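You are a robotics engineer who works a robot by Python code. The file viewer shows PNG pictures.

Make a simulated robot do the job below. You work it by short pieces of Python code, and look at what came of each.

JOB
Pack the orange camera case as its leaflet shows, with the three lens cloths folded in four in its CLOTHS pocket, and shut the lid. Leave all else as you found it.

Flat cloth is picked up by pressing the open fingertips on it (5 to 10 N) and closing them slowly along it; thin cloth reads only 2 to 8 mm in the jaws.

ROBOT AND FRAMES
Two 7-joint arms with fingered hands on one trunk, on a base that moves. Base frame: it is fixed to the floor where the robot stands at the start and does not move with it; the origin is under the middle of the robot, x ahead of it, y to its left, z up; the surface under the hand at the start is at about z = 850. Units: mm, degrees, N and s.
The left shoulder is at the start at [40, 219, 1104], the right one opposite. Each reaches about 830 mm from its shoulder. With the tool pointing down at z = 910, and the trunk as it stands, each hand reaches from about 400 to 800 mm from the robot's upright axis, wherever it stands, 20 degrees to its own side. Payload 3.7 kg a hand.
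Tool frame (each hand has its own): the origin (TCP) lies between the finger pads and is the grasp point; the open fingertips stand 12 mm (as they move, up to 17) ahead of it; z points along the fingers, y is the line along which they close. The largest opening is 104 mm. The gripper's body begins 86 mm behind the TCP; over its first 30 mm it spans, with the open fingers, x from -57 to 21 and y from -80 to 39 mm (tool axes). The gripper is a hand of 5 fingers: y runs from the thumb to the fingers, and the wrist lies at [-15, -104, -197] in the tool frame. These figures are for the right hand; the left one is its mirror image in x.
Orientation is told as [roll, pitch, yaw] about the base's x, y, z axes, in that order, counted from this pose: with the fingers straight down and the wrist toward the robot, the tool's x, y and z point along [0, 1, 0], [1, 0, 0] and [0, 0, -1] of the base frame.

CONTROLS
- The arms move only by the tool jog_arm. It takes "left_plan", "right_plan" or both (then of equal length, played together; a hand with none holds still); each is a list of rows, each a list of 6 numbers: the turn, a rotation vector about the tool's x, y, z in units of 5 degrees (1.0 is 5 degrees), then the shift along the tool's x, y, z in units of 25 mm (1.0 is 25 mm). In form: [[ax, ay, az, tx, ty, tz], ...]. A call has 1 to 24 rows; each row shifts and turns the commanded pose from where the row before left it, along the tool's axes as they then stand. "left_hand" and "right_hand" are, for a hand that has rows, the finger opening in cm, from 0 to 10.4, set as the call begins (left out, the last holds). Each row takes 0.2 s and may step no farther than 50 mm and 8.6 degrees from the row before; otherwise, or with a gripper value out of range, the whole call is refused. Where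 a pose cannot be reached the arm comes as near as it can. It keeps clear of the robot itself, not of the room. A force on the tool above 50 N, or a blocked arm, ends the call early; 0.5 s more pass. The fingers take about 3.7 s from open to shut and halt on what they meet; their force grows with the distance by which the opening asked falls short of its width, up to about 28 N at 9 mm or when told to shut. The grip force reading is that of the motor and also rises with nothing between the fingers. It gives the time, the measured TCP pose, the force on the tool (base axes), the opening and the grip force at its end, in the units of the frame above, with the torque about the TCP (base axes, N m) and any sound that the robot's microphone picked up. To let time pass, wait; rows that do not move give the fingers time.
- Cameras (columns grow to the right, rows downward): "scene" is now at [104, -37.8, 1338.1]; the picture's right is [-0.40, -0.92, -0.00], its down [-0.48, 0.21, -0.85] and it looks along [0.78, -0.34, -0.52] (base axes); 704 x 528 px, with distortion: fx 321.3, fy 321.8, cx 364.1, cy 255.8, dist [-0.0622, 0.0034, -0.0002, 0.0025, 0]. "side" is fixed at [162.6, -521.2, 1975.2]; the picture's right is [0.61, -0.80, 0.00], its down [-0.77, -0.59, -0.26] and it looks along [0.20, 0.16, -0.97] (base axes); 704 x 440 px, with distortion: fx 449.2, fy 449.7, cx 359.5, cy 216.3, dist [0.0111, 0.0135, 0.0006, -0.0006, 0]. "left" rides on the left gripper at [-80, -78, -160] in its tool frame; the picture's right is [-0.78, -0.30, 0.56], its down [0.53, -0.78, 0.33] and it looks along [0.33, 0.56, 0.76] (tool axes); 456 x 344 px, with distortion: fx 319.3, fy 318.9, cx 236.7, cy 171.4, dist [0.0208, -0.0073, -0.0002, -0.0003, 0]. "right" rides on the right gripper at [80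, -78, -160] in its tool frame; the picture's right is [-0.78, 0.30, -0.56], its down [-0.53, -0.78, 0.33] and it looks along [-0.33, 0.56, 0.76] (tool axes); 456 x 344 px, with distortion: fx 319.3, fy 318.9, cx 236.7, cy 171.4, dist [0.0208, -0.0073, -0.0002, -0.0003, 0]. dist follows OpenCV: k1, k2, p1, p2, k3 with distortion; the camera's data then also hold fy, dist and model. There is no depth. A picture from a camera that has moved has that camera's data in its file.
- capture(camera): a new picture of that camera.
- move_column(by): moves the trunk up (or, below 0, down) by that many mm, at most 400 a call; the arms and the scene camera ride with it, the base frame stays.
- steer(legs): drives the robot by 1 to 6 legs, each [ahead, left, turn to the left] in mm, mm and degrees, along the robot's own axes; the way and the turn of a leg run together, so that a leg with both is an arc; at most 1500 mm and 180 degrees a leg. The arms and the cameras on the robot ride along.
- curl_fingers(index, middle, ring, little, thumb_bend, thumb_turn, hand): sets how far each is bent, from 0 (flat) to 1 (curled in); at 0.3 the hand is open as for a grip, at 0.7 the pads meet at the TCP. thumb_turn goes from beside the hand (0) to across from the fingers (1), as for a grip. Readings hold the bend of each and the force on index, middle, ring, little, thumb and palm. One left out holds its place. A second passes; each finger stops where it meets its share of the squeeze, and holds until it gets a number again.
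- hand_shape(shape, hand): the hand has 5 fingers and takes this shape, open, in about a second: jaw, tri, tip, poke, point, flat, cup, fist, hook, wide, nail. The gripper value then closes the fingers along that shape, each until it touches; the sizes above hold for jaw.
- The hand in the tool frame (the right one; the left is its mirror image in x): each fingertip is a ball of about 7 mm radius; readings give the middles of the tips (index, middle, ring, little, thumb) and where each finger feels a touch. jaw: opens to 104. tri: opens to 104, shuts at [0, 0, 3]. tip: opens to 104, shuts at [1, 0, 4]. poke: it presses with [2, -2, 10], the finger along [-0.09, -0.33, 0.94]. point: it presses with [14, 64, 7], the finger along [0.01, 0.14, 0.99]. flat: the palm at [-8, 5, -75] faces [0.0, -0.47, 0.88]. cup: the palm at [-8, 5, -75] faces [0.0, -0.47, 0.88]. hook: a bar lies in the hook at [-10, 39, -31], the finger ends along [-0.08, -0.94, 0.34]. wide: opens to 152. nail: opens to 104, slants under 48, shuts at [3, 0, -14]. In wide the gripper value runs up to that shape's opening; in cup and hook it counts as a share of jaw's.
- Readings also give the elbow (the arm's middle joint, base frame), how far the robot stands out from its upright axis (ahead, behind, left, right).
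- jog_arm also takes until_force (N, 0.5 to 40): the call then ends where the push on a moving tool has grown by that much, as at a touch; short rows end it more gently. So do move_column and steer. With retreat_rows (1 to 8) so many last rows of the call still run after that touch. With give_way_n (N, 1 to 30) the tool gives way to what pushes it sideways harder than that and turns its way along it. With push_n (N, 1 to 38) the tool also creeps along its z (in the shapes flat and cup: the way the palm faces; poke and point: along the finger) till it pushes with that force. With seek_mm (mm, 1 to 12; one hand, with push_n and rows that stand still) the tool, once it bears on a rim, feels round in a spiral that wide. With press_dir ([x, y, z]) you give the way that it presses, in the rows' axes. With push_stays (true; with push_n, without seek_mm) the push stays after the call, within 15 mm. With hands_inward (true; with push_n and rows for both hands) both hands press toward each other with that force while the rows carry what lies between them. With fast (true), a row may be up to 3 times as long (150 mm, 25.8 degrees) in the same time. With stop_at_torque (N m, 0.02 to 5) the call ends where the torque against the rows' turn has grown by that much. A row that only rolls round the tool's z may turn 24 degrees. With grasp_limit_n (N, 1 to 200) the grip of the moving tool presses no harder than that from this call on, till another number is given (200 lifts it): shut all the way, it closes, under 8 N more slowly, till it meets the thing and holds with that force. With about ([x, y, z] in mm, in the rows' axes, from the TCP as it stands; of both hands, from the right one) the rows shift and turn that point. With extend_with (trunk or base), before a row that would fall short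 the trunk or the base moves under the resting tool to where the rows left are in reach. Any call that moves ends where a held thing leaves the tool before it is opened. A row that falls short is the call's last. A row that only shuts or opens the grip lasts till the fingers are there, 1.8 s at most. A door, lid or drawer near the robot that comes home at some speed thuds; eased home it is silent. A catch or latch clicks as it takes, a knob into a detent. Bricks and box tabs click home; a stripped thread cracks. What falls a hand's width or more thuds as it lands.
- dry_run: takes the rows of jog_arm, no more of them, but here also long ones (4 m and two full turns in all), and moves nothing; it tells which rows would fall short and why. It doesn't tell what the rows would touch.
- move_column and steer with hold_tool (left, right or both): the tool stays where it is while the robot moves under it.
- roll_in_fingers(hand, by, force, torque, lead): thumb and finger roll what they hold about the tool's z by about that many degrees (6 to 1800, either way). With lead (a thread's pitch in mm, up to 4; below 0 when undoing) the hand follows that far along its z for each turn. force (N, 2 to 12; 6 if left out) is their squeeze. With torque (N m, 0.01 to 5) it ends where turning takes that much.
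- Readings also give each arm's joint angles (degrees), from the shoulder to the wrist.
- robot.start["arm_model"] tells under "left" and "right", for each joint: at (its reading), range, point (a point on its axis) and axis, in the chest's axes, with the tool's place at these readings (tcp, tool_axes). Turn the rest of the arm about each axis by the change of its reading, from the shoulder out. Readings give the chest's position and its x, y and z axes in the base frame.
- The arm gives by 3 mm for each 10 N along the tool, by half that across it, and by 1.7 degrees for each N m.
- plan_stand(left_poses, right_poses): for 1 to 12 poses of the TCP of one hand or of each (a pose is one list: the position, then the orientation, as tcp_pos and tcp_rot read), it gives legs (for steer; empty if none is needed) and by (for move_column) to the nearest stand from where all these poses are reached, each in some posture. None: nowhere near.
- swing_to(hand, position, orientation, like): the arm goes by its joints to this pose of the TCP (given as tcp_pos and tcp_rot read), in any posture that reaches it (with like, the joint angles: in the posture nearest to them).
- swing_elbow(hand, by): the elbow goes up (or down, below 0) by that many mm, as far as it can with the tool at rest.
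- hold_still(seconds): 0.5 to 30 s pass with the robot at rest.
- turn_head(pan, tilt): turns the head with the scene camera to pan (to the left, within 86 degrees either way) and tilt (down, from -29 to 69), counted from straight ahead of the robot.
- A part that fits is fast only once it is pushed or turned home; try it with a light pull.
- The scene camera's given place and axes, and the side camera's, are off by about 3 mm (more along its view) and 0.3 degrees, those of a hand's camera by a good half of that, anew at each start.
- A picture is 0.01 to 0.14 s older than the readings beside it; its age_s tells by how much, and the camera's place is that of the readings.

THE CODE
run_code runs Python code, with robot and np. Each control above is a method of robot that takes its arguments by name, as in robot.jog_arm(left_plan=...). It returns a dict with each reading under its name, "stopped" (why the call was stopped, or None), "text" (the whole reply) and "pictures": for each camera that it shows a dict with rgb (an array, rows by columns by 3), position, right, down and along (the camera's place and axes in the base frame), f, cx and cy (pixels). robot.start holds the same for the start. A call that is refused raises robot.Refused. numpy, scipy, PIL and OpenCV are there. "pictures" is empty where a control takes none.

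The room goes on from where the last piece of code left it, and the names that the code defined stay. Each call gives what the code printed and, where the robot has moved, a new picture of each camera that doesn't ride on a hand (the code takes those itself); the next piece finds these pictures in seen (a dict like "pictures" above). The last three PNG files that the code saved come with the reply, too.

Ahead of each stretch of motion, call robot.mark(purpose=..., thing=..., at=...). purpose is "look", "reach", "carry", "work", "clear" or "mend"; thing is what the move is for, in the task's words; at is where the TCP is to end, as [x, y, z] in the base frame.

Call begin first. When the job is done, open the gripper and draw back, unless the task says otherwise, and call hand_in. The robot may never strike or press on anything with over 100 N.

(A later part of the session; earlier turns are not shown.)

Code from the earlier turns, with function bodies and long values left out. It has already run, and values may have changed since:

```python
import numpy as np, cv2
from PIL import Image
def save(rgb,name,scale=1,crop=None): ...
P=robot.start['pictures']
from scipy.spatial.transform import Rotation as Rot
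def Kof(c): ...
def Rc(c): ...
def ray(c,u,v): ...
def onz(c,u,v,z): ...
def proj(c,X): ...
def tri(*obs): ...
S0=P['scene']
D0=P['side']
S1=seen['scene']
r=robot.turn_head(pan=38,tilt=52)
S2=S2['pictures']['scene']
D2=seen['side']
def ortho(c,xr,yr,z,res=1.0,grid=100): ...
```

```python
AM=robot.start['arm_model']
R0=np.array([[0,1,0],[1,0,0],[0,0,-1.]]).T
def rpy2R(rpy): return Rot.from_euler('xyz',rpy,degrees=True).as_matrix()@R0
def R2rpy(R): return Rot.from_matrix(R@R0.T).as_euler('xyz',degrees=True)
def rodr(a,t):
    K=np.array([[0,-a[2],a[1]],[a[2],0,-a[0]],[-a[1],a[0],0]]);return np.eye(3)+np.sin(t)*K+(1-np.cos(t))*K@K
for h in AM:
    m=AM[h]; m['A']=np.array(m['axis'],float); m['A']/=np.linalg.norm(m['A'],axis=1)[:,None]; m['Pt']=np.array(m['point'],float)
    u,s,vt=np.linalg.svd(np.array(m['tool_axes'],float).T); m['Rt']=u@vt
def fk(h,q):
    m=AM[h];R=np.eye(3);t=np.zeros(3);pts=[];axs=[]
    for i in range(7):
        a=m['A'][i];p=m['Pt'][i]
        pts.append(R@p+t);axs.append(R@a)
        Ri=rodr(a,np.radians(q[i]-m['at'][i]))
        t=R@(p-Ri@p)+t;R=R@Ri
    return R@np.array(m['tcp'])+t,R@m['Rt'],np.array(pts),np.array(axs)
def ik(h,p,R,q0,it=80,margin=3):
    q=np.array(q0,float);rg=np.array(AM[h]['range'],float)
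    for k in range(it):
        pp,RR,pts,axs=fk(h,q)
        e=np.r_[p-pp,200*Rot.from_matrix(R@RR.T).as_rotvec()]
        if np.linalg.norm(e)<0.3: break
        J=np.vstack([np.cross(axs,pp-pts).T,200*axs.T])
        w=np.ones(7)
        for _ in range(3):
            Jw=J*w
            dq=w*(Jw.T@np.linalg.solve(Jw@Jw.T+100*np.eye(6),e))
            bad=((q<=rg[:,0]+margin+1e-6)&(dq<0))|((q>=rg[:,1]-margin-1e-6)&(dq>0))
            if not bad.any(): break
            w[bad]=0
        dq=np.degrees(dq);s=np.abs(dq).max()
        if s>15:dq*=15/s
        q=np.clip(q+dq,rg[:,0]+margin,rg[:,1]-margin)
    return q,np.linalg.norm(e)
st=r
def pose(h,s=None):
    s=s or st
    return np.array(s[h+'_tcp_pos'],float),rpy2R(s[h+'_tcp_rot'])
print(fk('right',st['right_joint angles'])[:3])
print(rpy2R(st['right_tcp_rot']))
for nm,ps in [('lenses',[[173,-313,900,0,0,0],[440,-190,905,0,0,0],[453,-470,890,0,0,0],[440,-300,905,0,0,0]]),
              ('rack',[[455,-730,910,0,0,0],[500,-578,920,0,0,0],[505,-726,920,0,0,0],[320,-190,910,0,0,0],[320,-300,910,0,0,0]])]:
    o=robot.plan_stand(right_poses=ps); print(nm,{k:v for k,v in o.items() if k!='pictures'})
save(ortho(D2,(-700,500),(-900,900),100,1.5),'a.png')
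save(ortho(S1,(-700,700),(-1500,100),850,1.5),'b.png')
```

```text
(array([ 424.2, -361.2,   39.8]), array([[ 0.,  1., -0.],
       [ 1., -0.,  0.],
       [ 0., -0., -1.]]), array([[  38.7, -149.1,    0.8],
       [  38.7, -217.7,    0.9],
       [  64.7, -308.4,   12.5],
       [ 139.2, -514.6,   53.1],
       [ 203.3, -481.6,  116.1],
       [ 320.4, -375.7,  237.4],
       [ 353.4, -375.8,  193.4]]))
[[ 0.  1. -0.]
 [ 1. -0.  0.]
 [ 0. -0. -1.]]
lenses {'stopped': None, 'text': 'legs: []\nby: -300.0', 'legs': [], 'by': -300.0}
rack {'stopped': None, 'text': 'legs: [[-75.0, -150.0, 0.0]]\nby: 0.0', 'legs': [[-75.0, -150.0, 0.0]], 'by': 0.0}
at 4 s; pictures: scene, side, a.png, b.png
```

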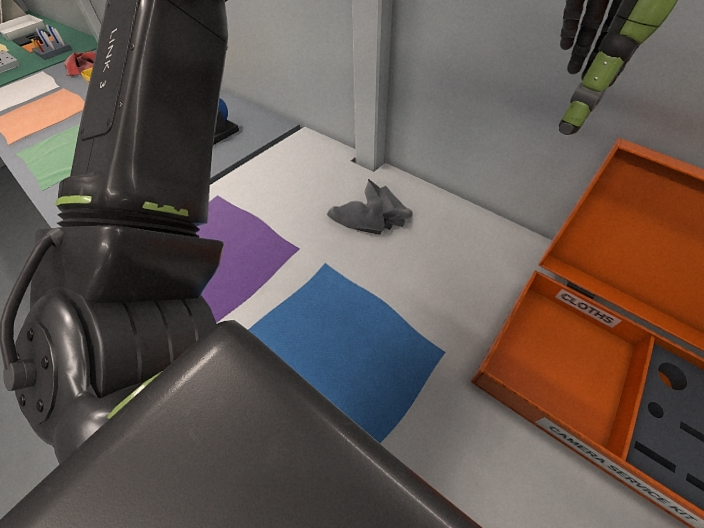

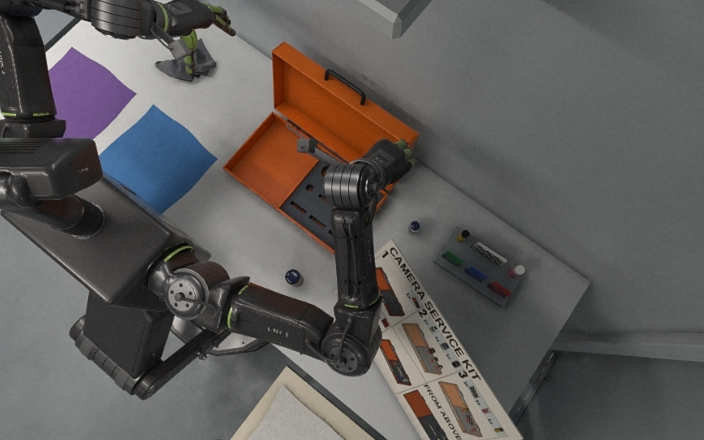

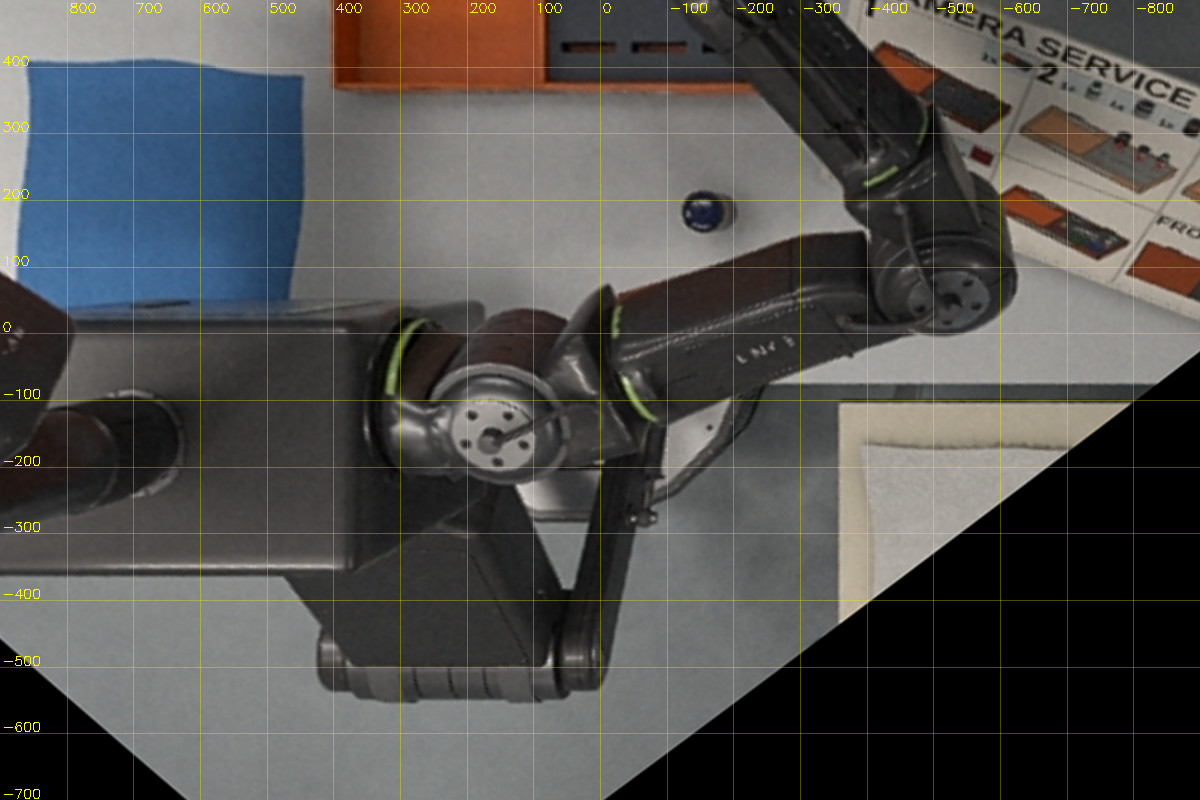

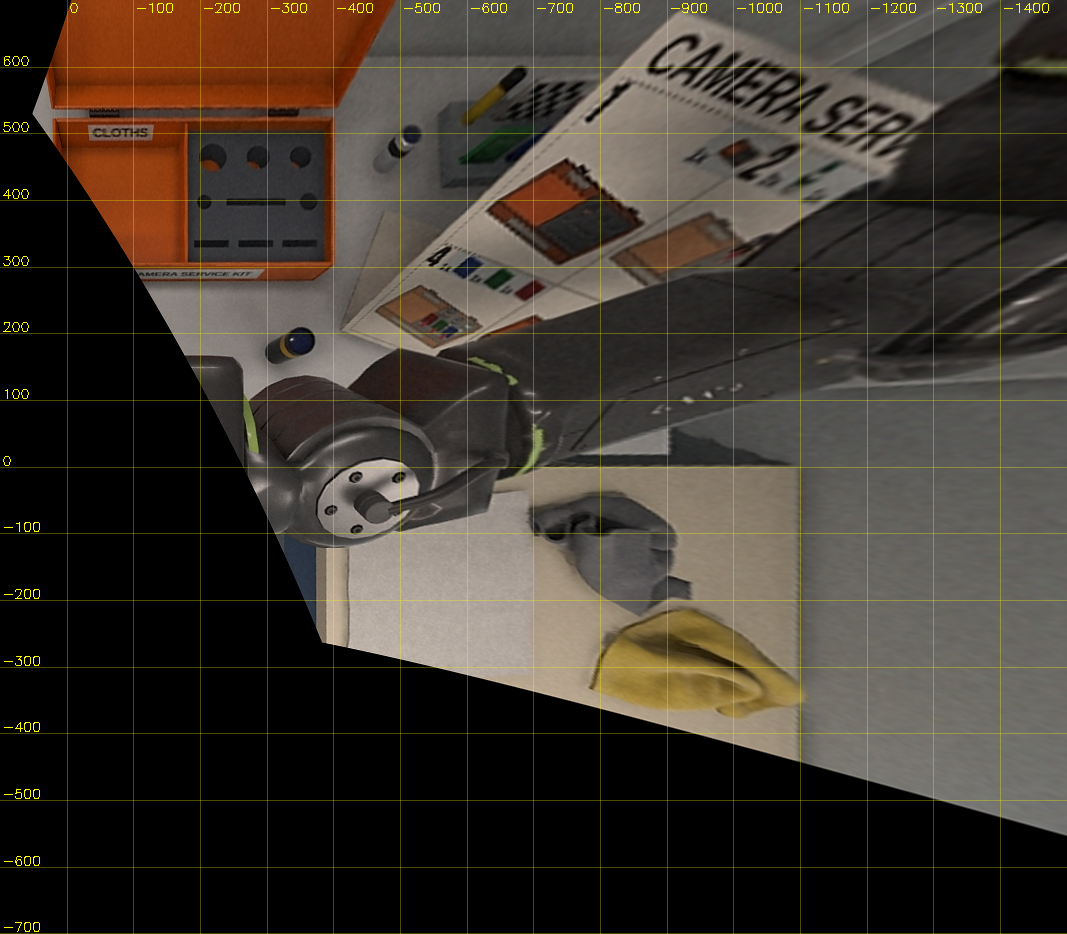

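```python
def chestT(base,dz=0):
    c,s=np.cos(np.radians(base[2])),np.sin(np.radians(base[2]))
    return np.array([base[0]+1.5,base[1],1103.8+dz]),np.array([[c,-s,0],[s,c,0],[0,0,1.]])
rng=np.random.default_rng(0)
def sols(h,p,rpy,base,dz=0,n=12,q0=None):
    cp,cR=chestT(base,dz); pl=cR.T@(np.array(p,float)-cp); Rl=cR.T@rpy2R(rpy)
    out=[];rg=np.array(AM[h]['range'],float)
    for k in range(n):
        q=np.array(q0 if q0 is not None else st[h+'_joint angles'])+(rng.normal(0,25,7) if k else 0)
        q,e=ik(h,pl,Rl,np.clip(q,rg[:,0]+3,rg[:,1]-3),it=50)
        if e<1:
            pts=fk(h,q)[2]@cR.T+cp
            out.append((q,min((q-rg[:,0]).min(),(rg[:,1]-q).min()),pts[3],pts[5]))
    return out
def best(h,p,rpy,base,dz=0,n=8):
    o=sols(h,p,rpy,base,dz,n)
    if not o: return 'none'
    b=max(o,key=lambda x:x[1]); return 'm%.0f q%s el%s'%(b[1],np.round(b[0]).astype(int),np.round(b[2]).astype(int))
import time;t=time.time()
for base in [(-150,-50,0),(-220,-50,0)]:
  for dz in (0,):
    print(base,dz)
    for p,rpy in [((173,-313,900),(0,0,0)),((173,-313,900),(0,0,30)),((173,-313,900),(0,0,-30)),((440,-190,905),(0,0,0)),((453,-470,890),(0,0,0)),((453,-470,890),(0,0,-30)),((440,-300,905),(0,0,0)),((320,-190,905),(0,0,0)),((455,-590,905),(0,0,0)),((455,-730,905),(0,0,0))]:
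        print(p,rpy,best('right',p,rpy,base,dz))
print(time.time()-t)
```

```text
(-150, -50, 0) 0
(173, -313, 900) (0, 0, 0) none
(173, -313, 900) (0, 0, 30) none
(173, -313, 900) (0, 0, -30) none
(440, -190, 905) (0, 0, 0) m47 q[ 93  36 -95  93  60 -68  64] el[ 158 -438 1119]
(453, -470, 890) (0, 0, 0) m61 q[ 85  61 -86  75  77 -54  17] el[  60 -536 1092]
(453, -470, 890) (0, 0, -30) m48 q[ 87  58 -88  80  57 -67  59] el[  77 -525 1095]
(440, -300, 905) (0, 0, 0) m51 q[ 93  50 -94  93  64 -62  51] el[ 108 -499 1114]
(320, -190, 905) (0, 0, 0) m22 q[ 111   43 -116  122   59  -67   88] el[ 121 -470 1186]
(455, -590, 905) (0, 0, 0) m48 q[ 72  57 -53  50  76 -64 -14] el[  71 -525 1059]
(455, -730, 905) (0, 0, 0) none
(-220, -50, 0) 0
(173, -313, 900) (0, 0, 0) m6 q[ 101   77 -104  138   55  -70   68] el[ -92 -573 1117]
(173, -313, 900) (0, 0, 30) m13 q[ 79  83 -80 131  76 -55  21] el[-123 -580 1097]
(173, -313, 900) (0, 0, -30) m6 q[ 106   64 -110  138   55  -91  106] el[ -29 -545 1143]
(440, -190, 905) (0, 0, 0) m50 q[ 88  27 -88  71  61 -65  50] el[ 111 -395 1098]
(453, -470, 890) (0, 0, 0) m47 q[ 78  44 -67  49  72 -59   3] el[  56 -477 1064]
(453, -470, 890) (0, 0, -30) m53 q[ 89  43 -92  55  64 -61  50] el[  65 -471 1101]
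(440, -300, 905) (0, 0, 0) m56 q[ 89  40 -90  72  68 -59  38] el[  77 -454 1103]
(320, -190, 905) (0, 0, 0) m38 q[ 89  41 -90 106  55 -75  69] el[  72 -461 1102]
(455, -590, 905) (0, 0, 0) none
(455, -730, 905) (0, 0, 0) none
0.6259138584136963
at 4 s; pictures: none, as the robot has not moved
```

```python
for z in (1400,1500,1600,1700,1800):
    print(z,[onz(D0,u,v,z) for u,v in [(395,38),(355,0),(430,0)]])
o=robot.dry_run(right_plan=[[0,0,0,0,-1,1]])
print({k:v for k,v in o.items() if k!='pictures'})
print([onz(D0,u,v,1115) for u,v in [(391.5,239.3),(523,438)]])
save(D0['rgb'],'a.png',5,crop=(320,0,480,100))
```

```text
1400 [array([ 532.7, -305.8, 1400. ]), array([ 549.4, -218.6, 1400. ]), array([ 618.1, -309. , 1400. ])]
1500 [array([ 468.3, -343.2, 1500. ]), array([ 482.2, -271.2, 1500. ]), array([ 538.9, -345.9, 1500. ])]
1600 [array([ 404. , -380.7, 1600. ]), array([ 414.9, -323.8, 1600. ]), array([ 459.7, -382.8, 1600. ])]
1700 [array([ 339.7, -418.1, 1700. ]), array([ 347.7, -376.4, 1700. ]), array([ 380.5, -419.7, 1700. ])]
1800 [array([ 275.3, -455.6, 1800. ]), array([ 280.4, -429. , 1800. ]), array([ 301.3, -456.6, 1800. ])]
{'stopped': None, 'text': 'every row is in reach\nright fingertips at the last pose, as now bent (base frame): [[459.0, -357.0, 1114.0], [460.0, -374.0, 1113.0], [460.0, -391.0, 1117.0], [458.0, -406.0, 1136.0], [342.0, -362.0, 1116.0]]', 'every row is in reach': '', 'right fingertips at the last pose, as now bent (base frame)': [[459.0, -357.0, 1114.0], [460.0, -374.0, 1113.0], [460.0, -391.0, 1117.0], [458.0, -406.0, 1136.0], [342.0, -362.0, 1116.0]]}
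[array([ 345.1, -461. , 1115. ]), array([ 199.1, -851.6, 1115. ])]
at 4 s; pictures: scene, side, a.png
```

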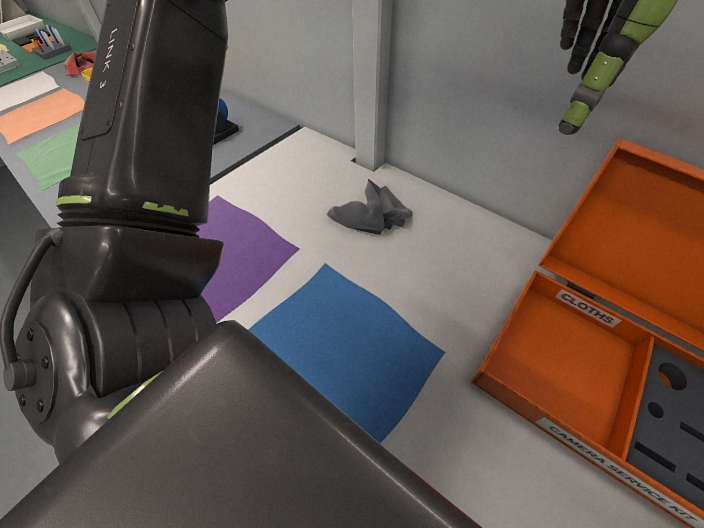

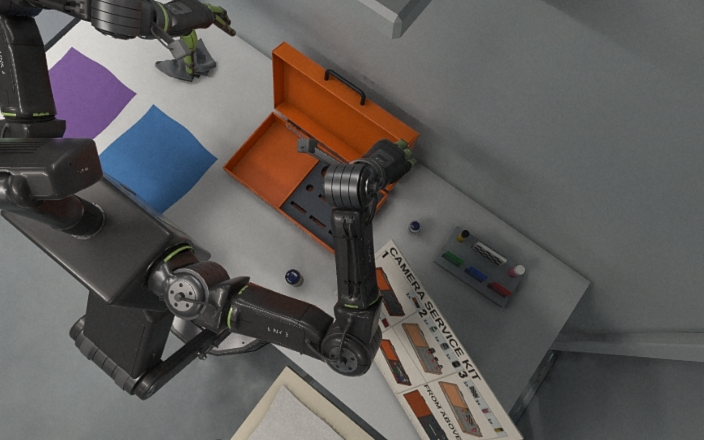

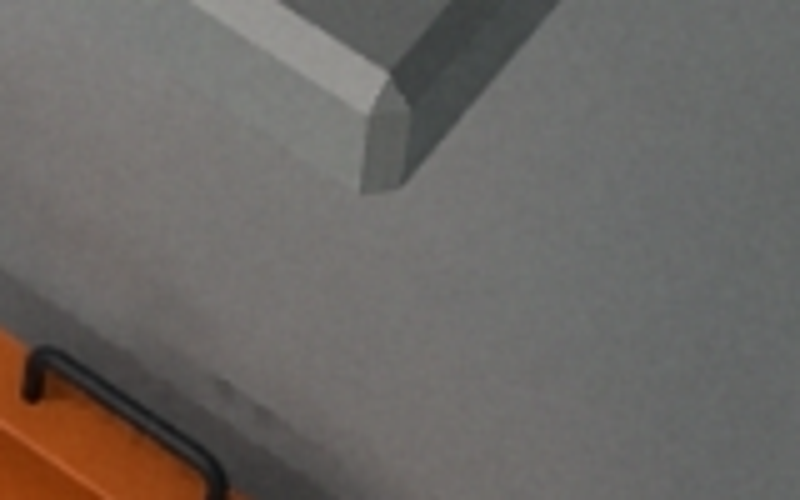

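```python
robot.mark(purpose='reach',thing='lenses for the case',at=[217,-404,1141])
st=robot.steer(legs=[[-210,-40,0]])
print(st['stopped'],st['robot x, y, heading'],st['right_tcp_pos'])
robot.mark(purpose='look',thing='leaflet',at=[217,-404,1141])
st=robot.turn_head(pan=-38,tilt=22)
def cap(n): return robot.capture(camera=n)['pictures'][n]
S3=cap('scene');D3=cap('side')
save(S3['rgb'],'a.png',2.2)
save(D3['rgb'],'b.png',2.2)
```

```text
None [-211.6, -38.6, -0.4] [214.4, -405.1, 1141.4]
at 8 s; pictures: scene, side, a.png, b.png
```

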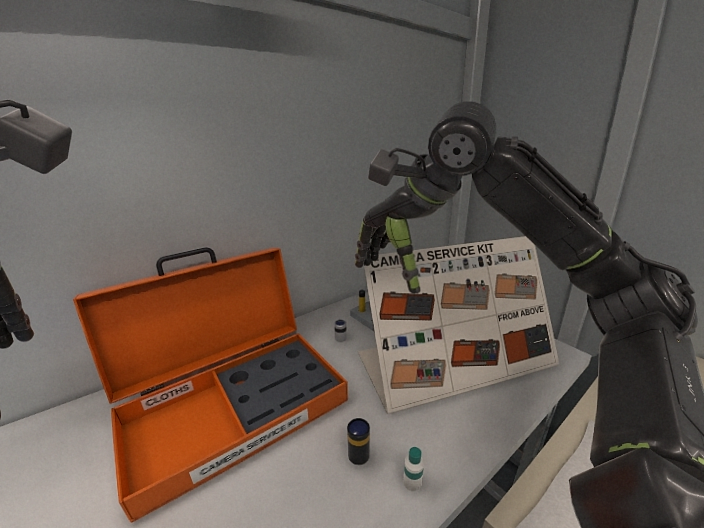

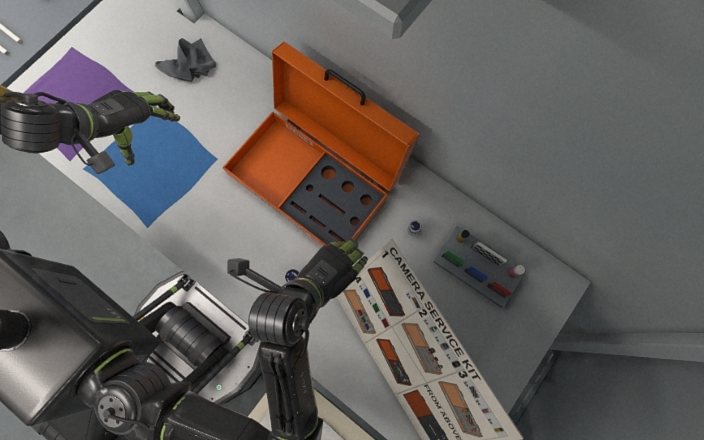

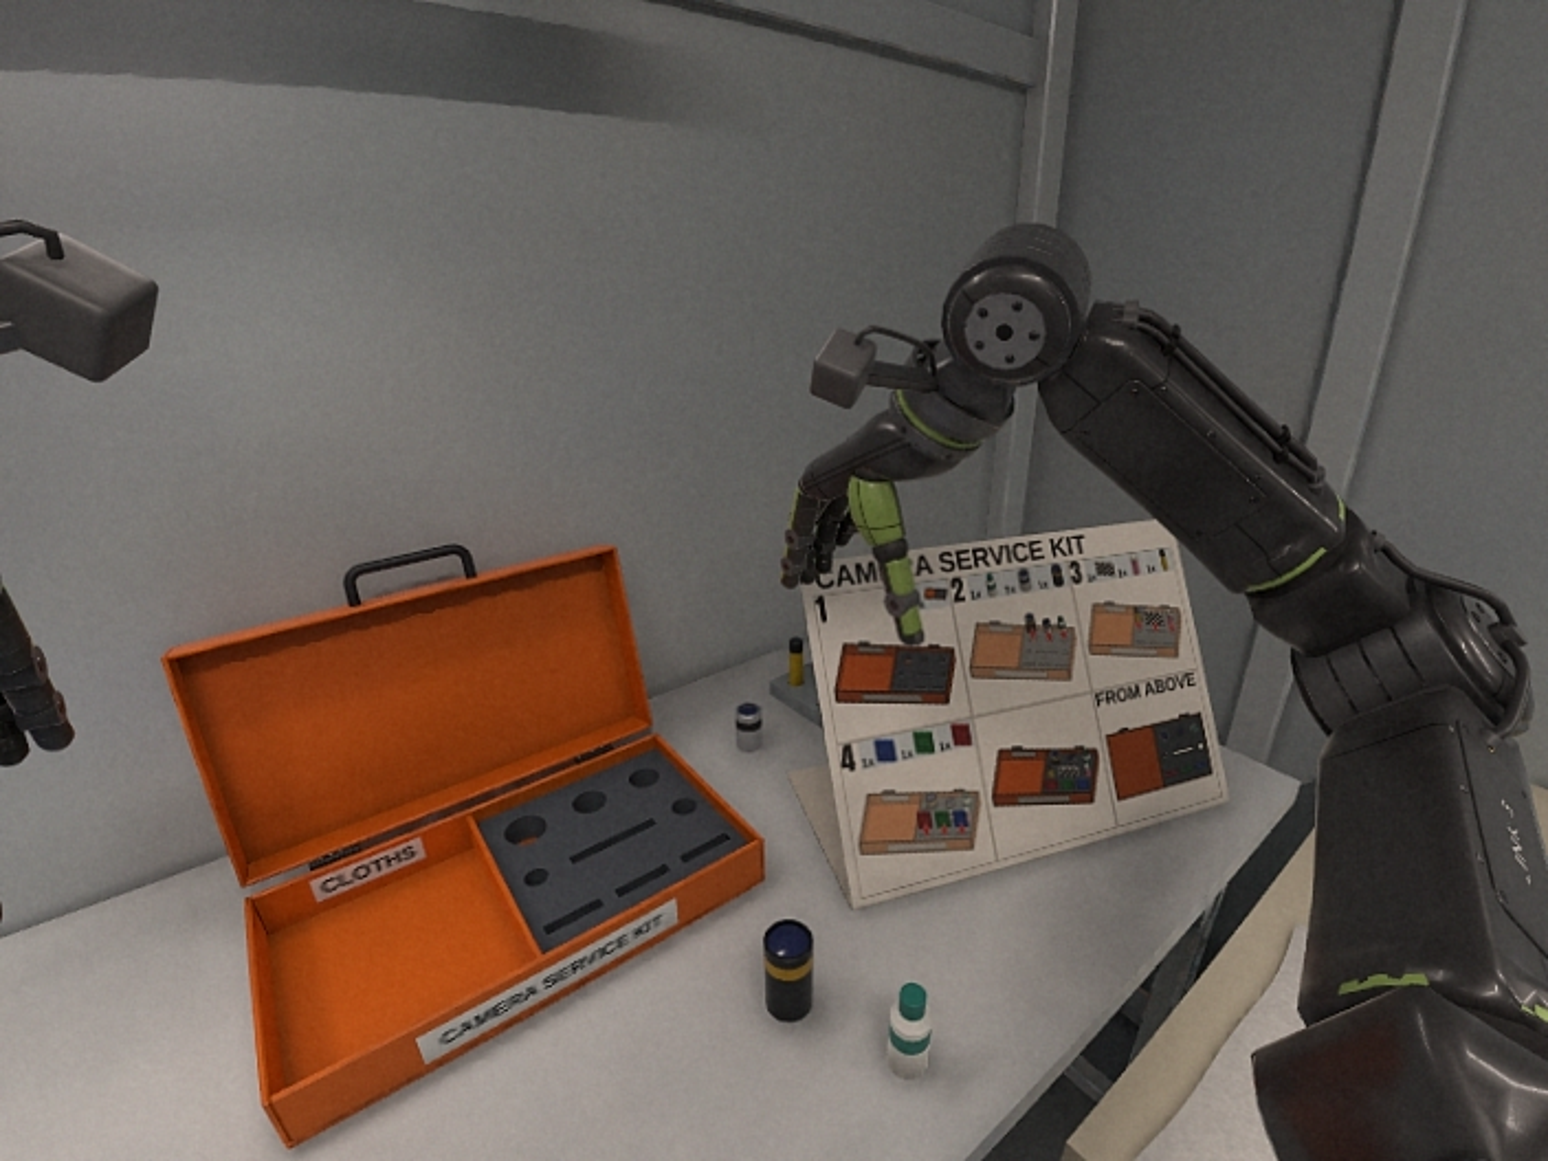

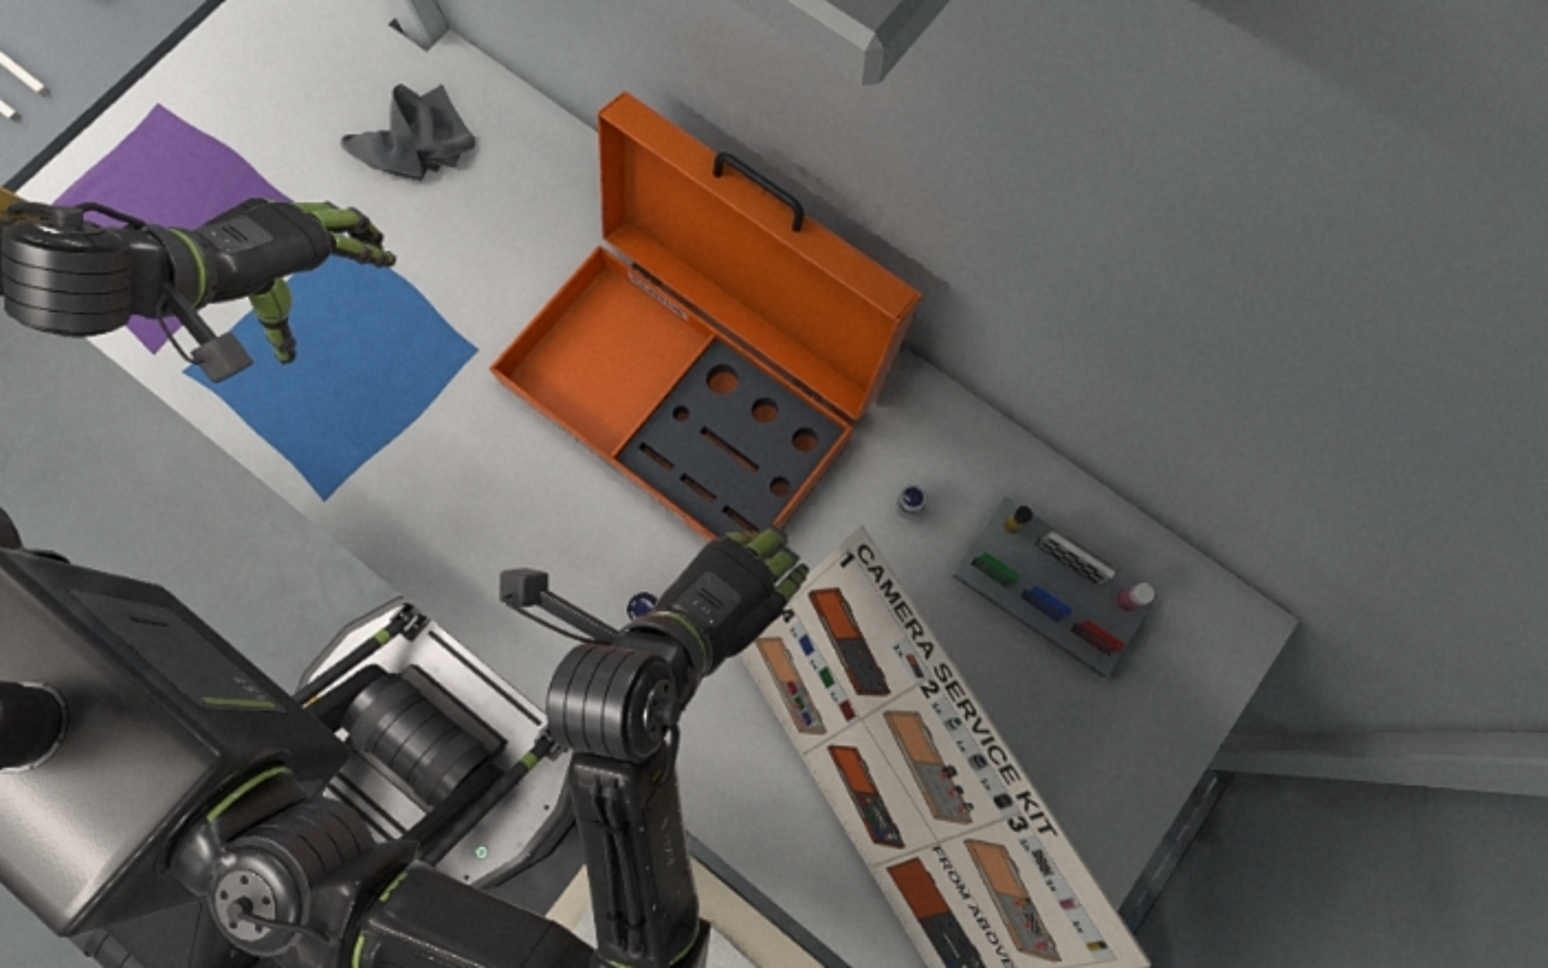

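```python
def capn(n,k=4):
    cs=[cap(n) for i in range(k)]
    c=dict(cs[0]); c['rgb']=np.mean([x['rgb'].astype(float) for x in cs],0).round().astype(np.uint8); return c
S3=capn('scene',6);D3=capn('side',6)
def warp(c,O,ex,ey,w,h,res):
    a,b=np.meshgrid(np.arange(0,w,res),np.arange(0,h,res))
    Pw=np.array(O)+a.ravel()[:,None]*ex+b.ravel()[:,None]*ey
    uv=proj(c,Pw)
    return cv2.remap(c['rgb'],uv[:,0].reshape(a.shape).astype(np.float32),uv[:,1].reshape(a.shape).astype(np.float32),cv2.INTER_CUBIC)
TL=np.array([345.1,-461,1115]);BL=onz(S3,855/2.2,908/2.2,850);BR=onz(S3,1228/2.2,802/2.2,850)
print(BL,BR)
ex=(BR-BL)/np.linalg.norm(BR-BL);ey=(BL-TL);H=np.linalg.norm(ey);ey/=H
W=np.linalg.norm(BR-BL);print(W,H,ex@ey)
def bright(im,g=1.4): return np.clip(im.astype(float)*g,0,255).astype(np.uint8)
save(bright(warp(S3,TL,ex,ey,W,H,0.3)),'a.png')
save(bright(warp(D3,TL,ex,ey,W,H,0.3)),'b.png')
save(bright(warp(S0,TL,ex,ey,W/2,H,0.3)),'c.png')
```

```text
[ 205.8 -411.6  850. ] [  57.7 -805.   850. ]
420.3227146480655 303.4309725784373 0.009463442660454492
at 8 s; pictures: a.png, b.png, c.png
```

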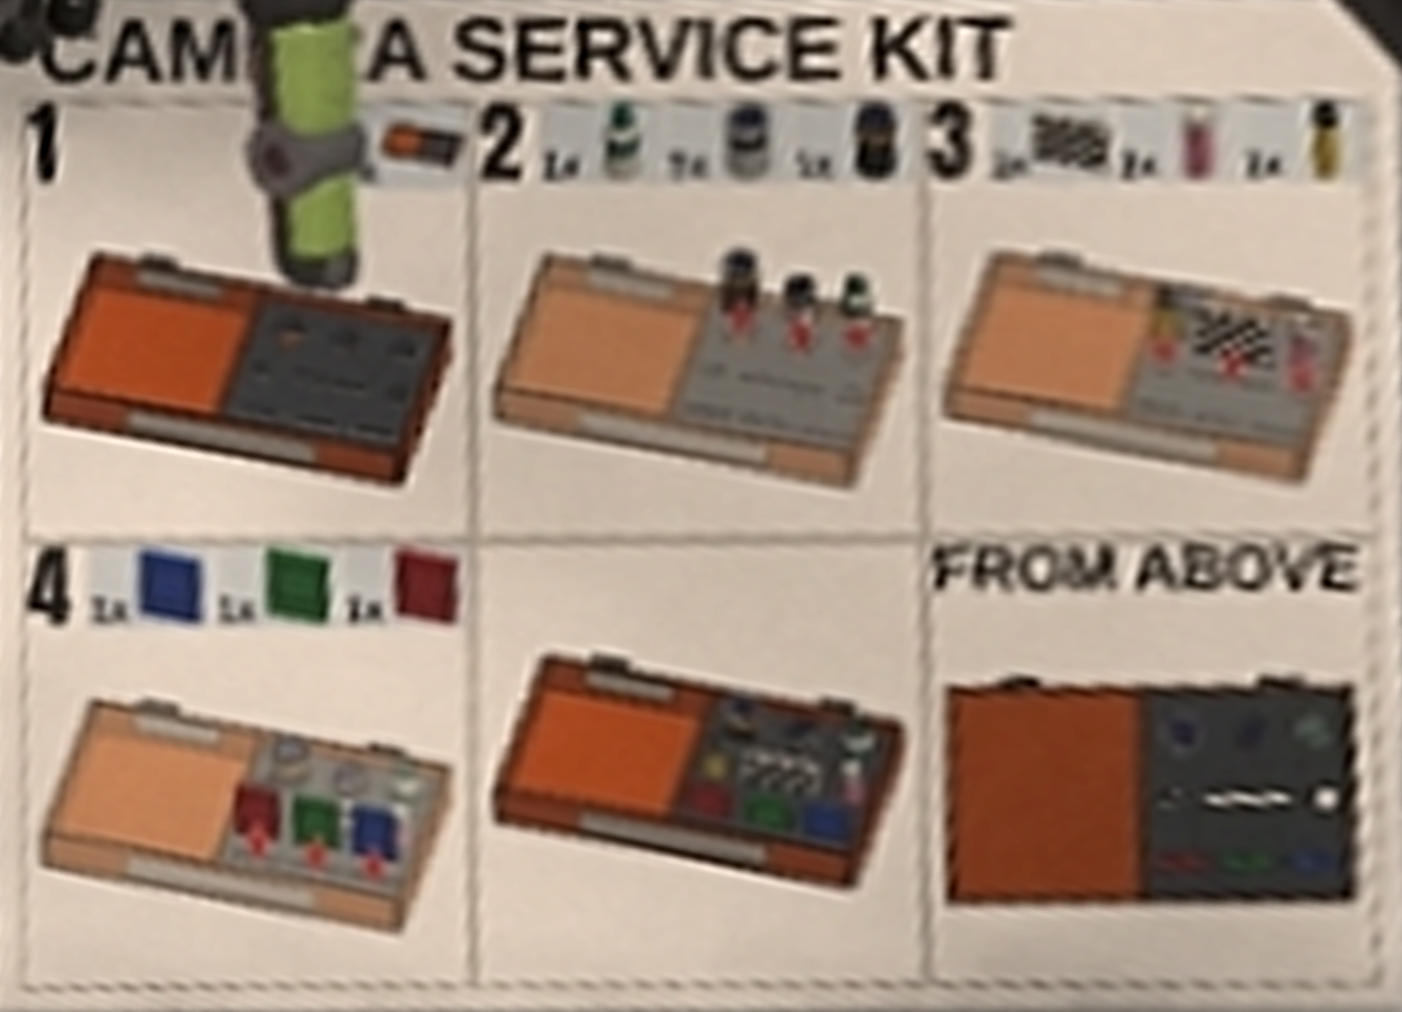

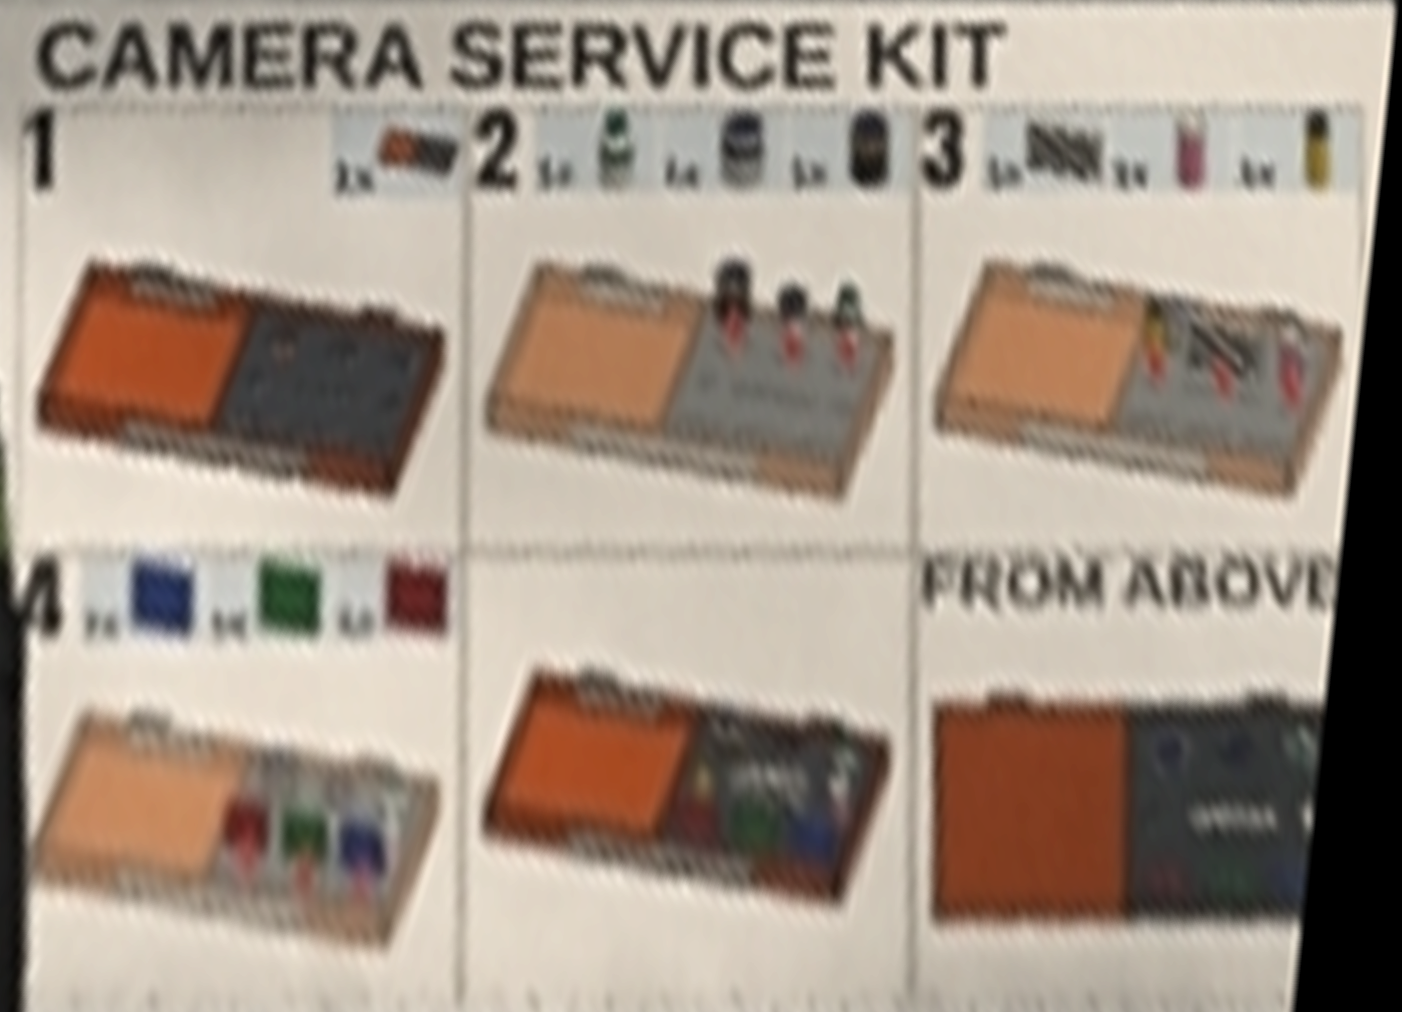

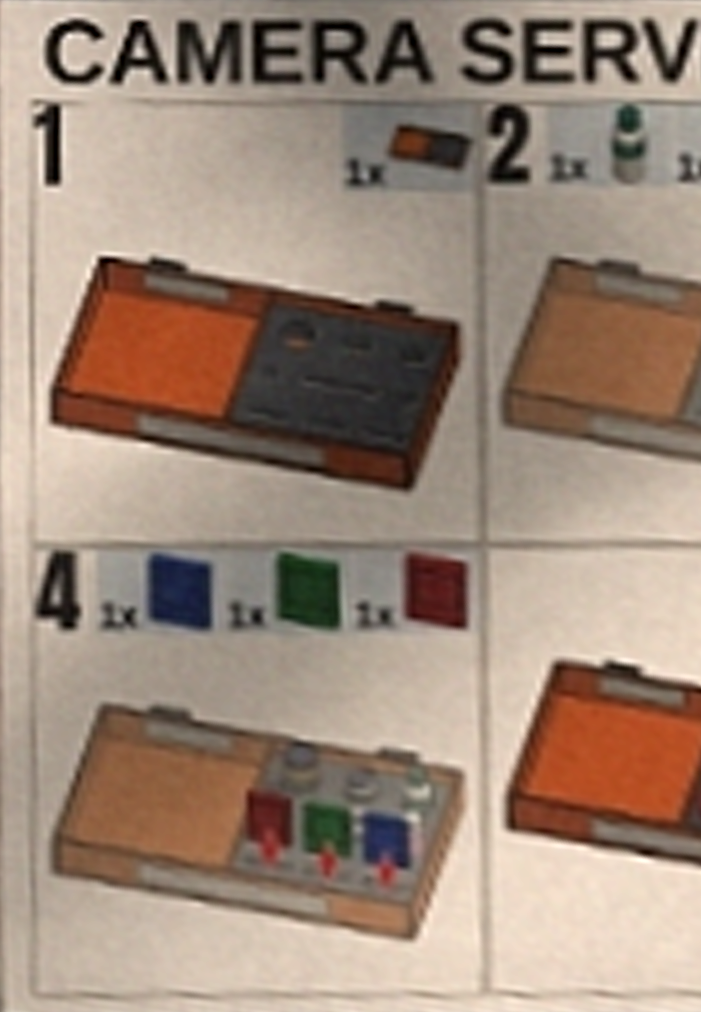

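```python
def sheet(ims,name,cols=None):
    cols=cols or len(ims); h=max(i.shape[0] for i in ims); w=max(i.shape[1] for i in ims)
    rows=(len(ims)+cols-1)//cols; out=np.zeros((rows*h,cols*w,3),np.uint8)
    for k,i in enumerate(ims): out[(k//cols)*h:(k//cols)*h+i.shape[0],(k%cols)*w:(k%cols)*w+i.shape[1]]=i
    save(out,name)
R0c=P['right']
sheet([bright(ortho(c,(270,500),(-370,-140),884,0.33,50),1.8) for c in (S0,S3,D3,R0c)],'a.png',2)
def crop(c,u,v,r,s,g=1.4):
    u=int(round(u));v=int(round(v))
    im=np.array(Image.fromarray(c['rgb']).crop((u-r,v-r,u+r,v+r)).resize((2*r*s,2*r*s),Image.BICUBIC))
    im=np.ascontiguousarray(bright(im,g))
    for k in range((u-r+9)//10*10,u+r,10):
        x=int((k-(u-r)+.5)*s);cv2.line(im,(x,0),(x,8),(255,255,0),1);cv2.putText(im,str(k),(x-12,20),0,.4,(255,255,0),1)
    for k in range((v-r+9)//10*10,v+r,10):
        y=int((k-(v-r)+.5)*s);cv2.line(im,(0,y),(8,y),(255,255,0),1);cv2.putText(im,str(k),(10,y+4),0,.4,(255,255,0),1)
    return im
sheet([crop(S3,358,441,32,8),crop(S3,413,468,32,8),crop(S3,340,330,32,8),crop(S0,546,490,32,8),crop(S0,489,321,32,8),crop(S1,374,418,32,8)],'b.png',3)
```

```text
at 8 s; pictures: a.png, b.png
```

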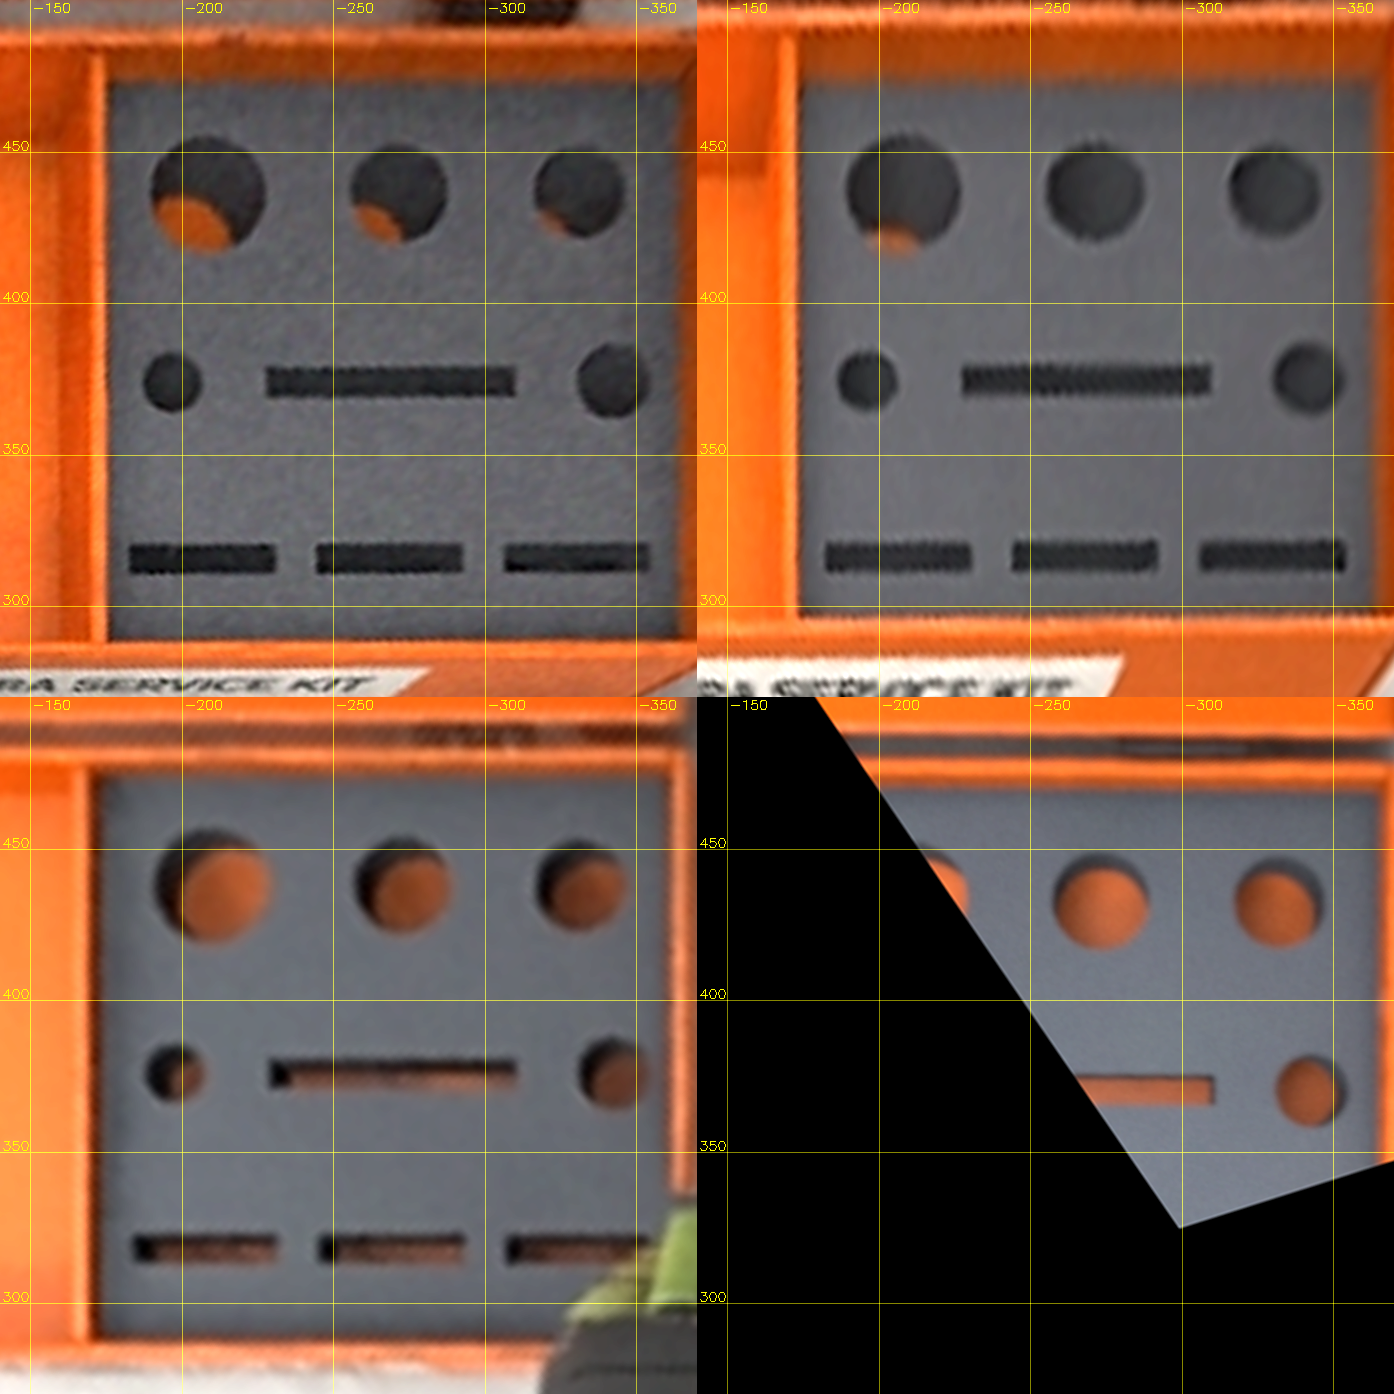

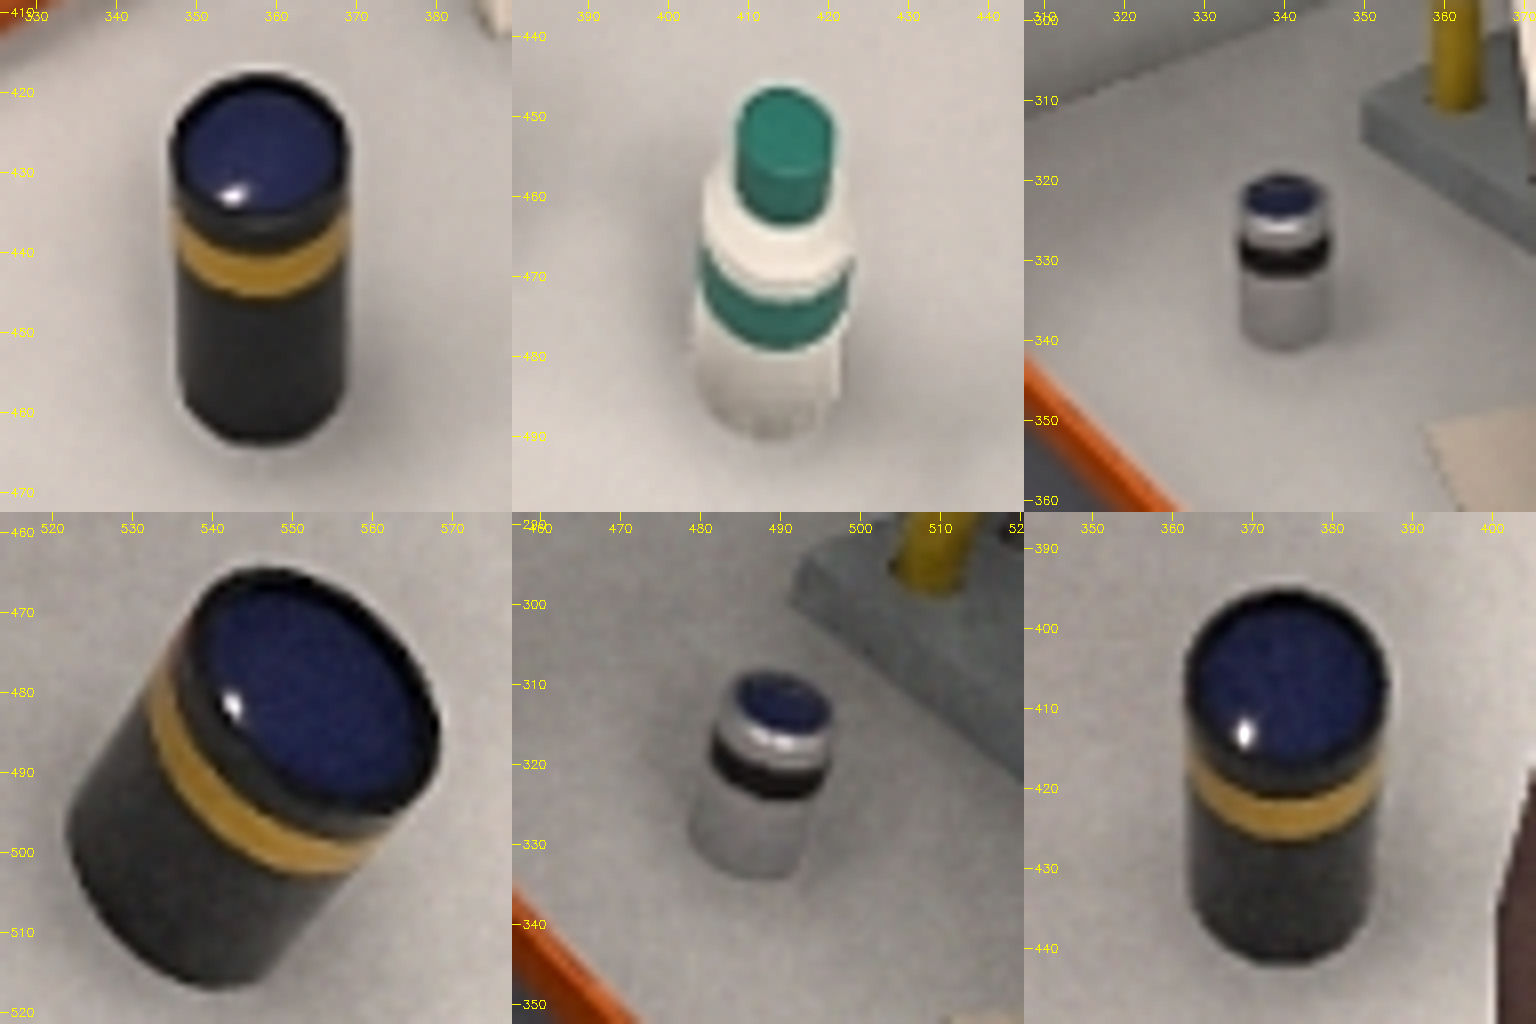

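```python
print('black',tri((S3,358,427.3),(S0,552.5,480),(S1,374.3,406.8),(D0,292.5,276.1)))
print('silver',tri((S3,339.7,322.3),(S0,490.2,312.5),(D3,414.3,225.3)))
def cylpts(x,y,r,zs,n=40):
    t=np.linspace(0,2*np.pi,n+1)
    return [np.c_[x+r*np.cos(t),y+r*np.sin(t),np.full(n+1,z)] for z in zs]
def boxpts(x,y,dx,dy,z0,z1,yaw=0):
    c,s=np.cos(np.radians(yaw)),np.sin(np.radians(yaw))
    cs=[(x+c*a*dx/2-s*b*dy/2,y+s*a*dx/2+c*b*dy/2) for a,b in [(1,1),(1,-1),(-1,-1),(-1,1),(1,1)]]
    return [np.array([[a,b,z] for a,b in cs]) for z in (z0,z1)]+[np.array([[a,b,z0],[a,b,z1]]) for a,b in cs[:4]]
def over(c,curves,r=32,s=8,g=1.4,center=None,col=(255,0,0)):
    uv=proj(c,np.vstack(curves) if center is None else center).mean(0);u,v=int(round(uv[0])),int(round(uv[1]))
    im=crop(c,u,v,r,s,g)
    for cu in curves:
        p=(proj(c,cu)-[u-r,v-r]+.5)*s-.5
        cv2.polylines(im,[np.round(p*16).astype(np.int32)],False,col,1,cv2.LINE_AA,4)
    return im
b=onz(S3,412.8,481.5,850);print('bottle base',b)
o,d=ray(S3,414.5,452);t=((b[:2]-o[:2])@d[:2])/(d[:2]@d[:2]);print('top',o+t*d)
Lb=cylpts(174,-313,17,(850,912));Ls=cylpts(453,-470,14,(850,897));Bt=cylpts(b[0],b[1],13,(850,895))+cylpts(b[0],b[1],8,(900,915))
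sheet([over(S3,Lb),over(S3,Bt),over(S3,Ls),over(S0,Lb),over(S0,Ls),over(R0c,Ls)],'b.png',3)
```

```text
black (array([ 172.8, -314. ,  915.4]), [0.2, 1.5, 0.7, 2.2])
silver (array([ 452.6, -470. ,  900.9]), [0.2, 0.3, 0.2])
bottle base [  84.4 -351.8  850. ]
top [  85.9 -350.6  918.8]
at 8 s; pictures: b.png
```

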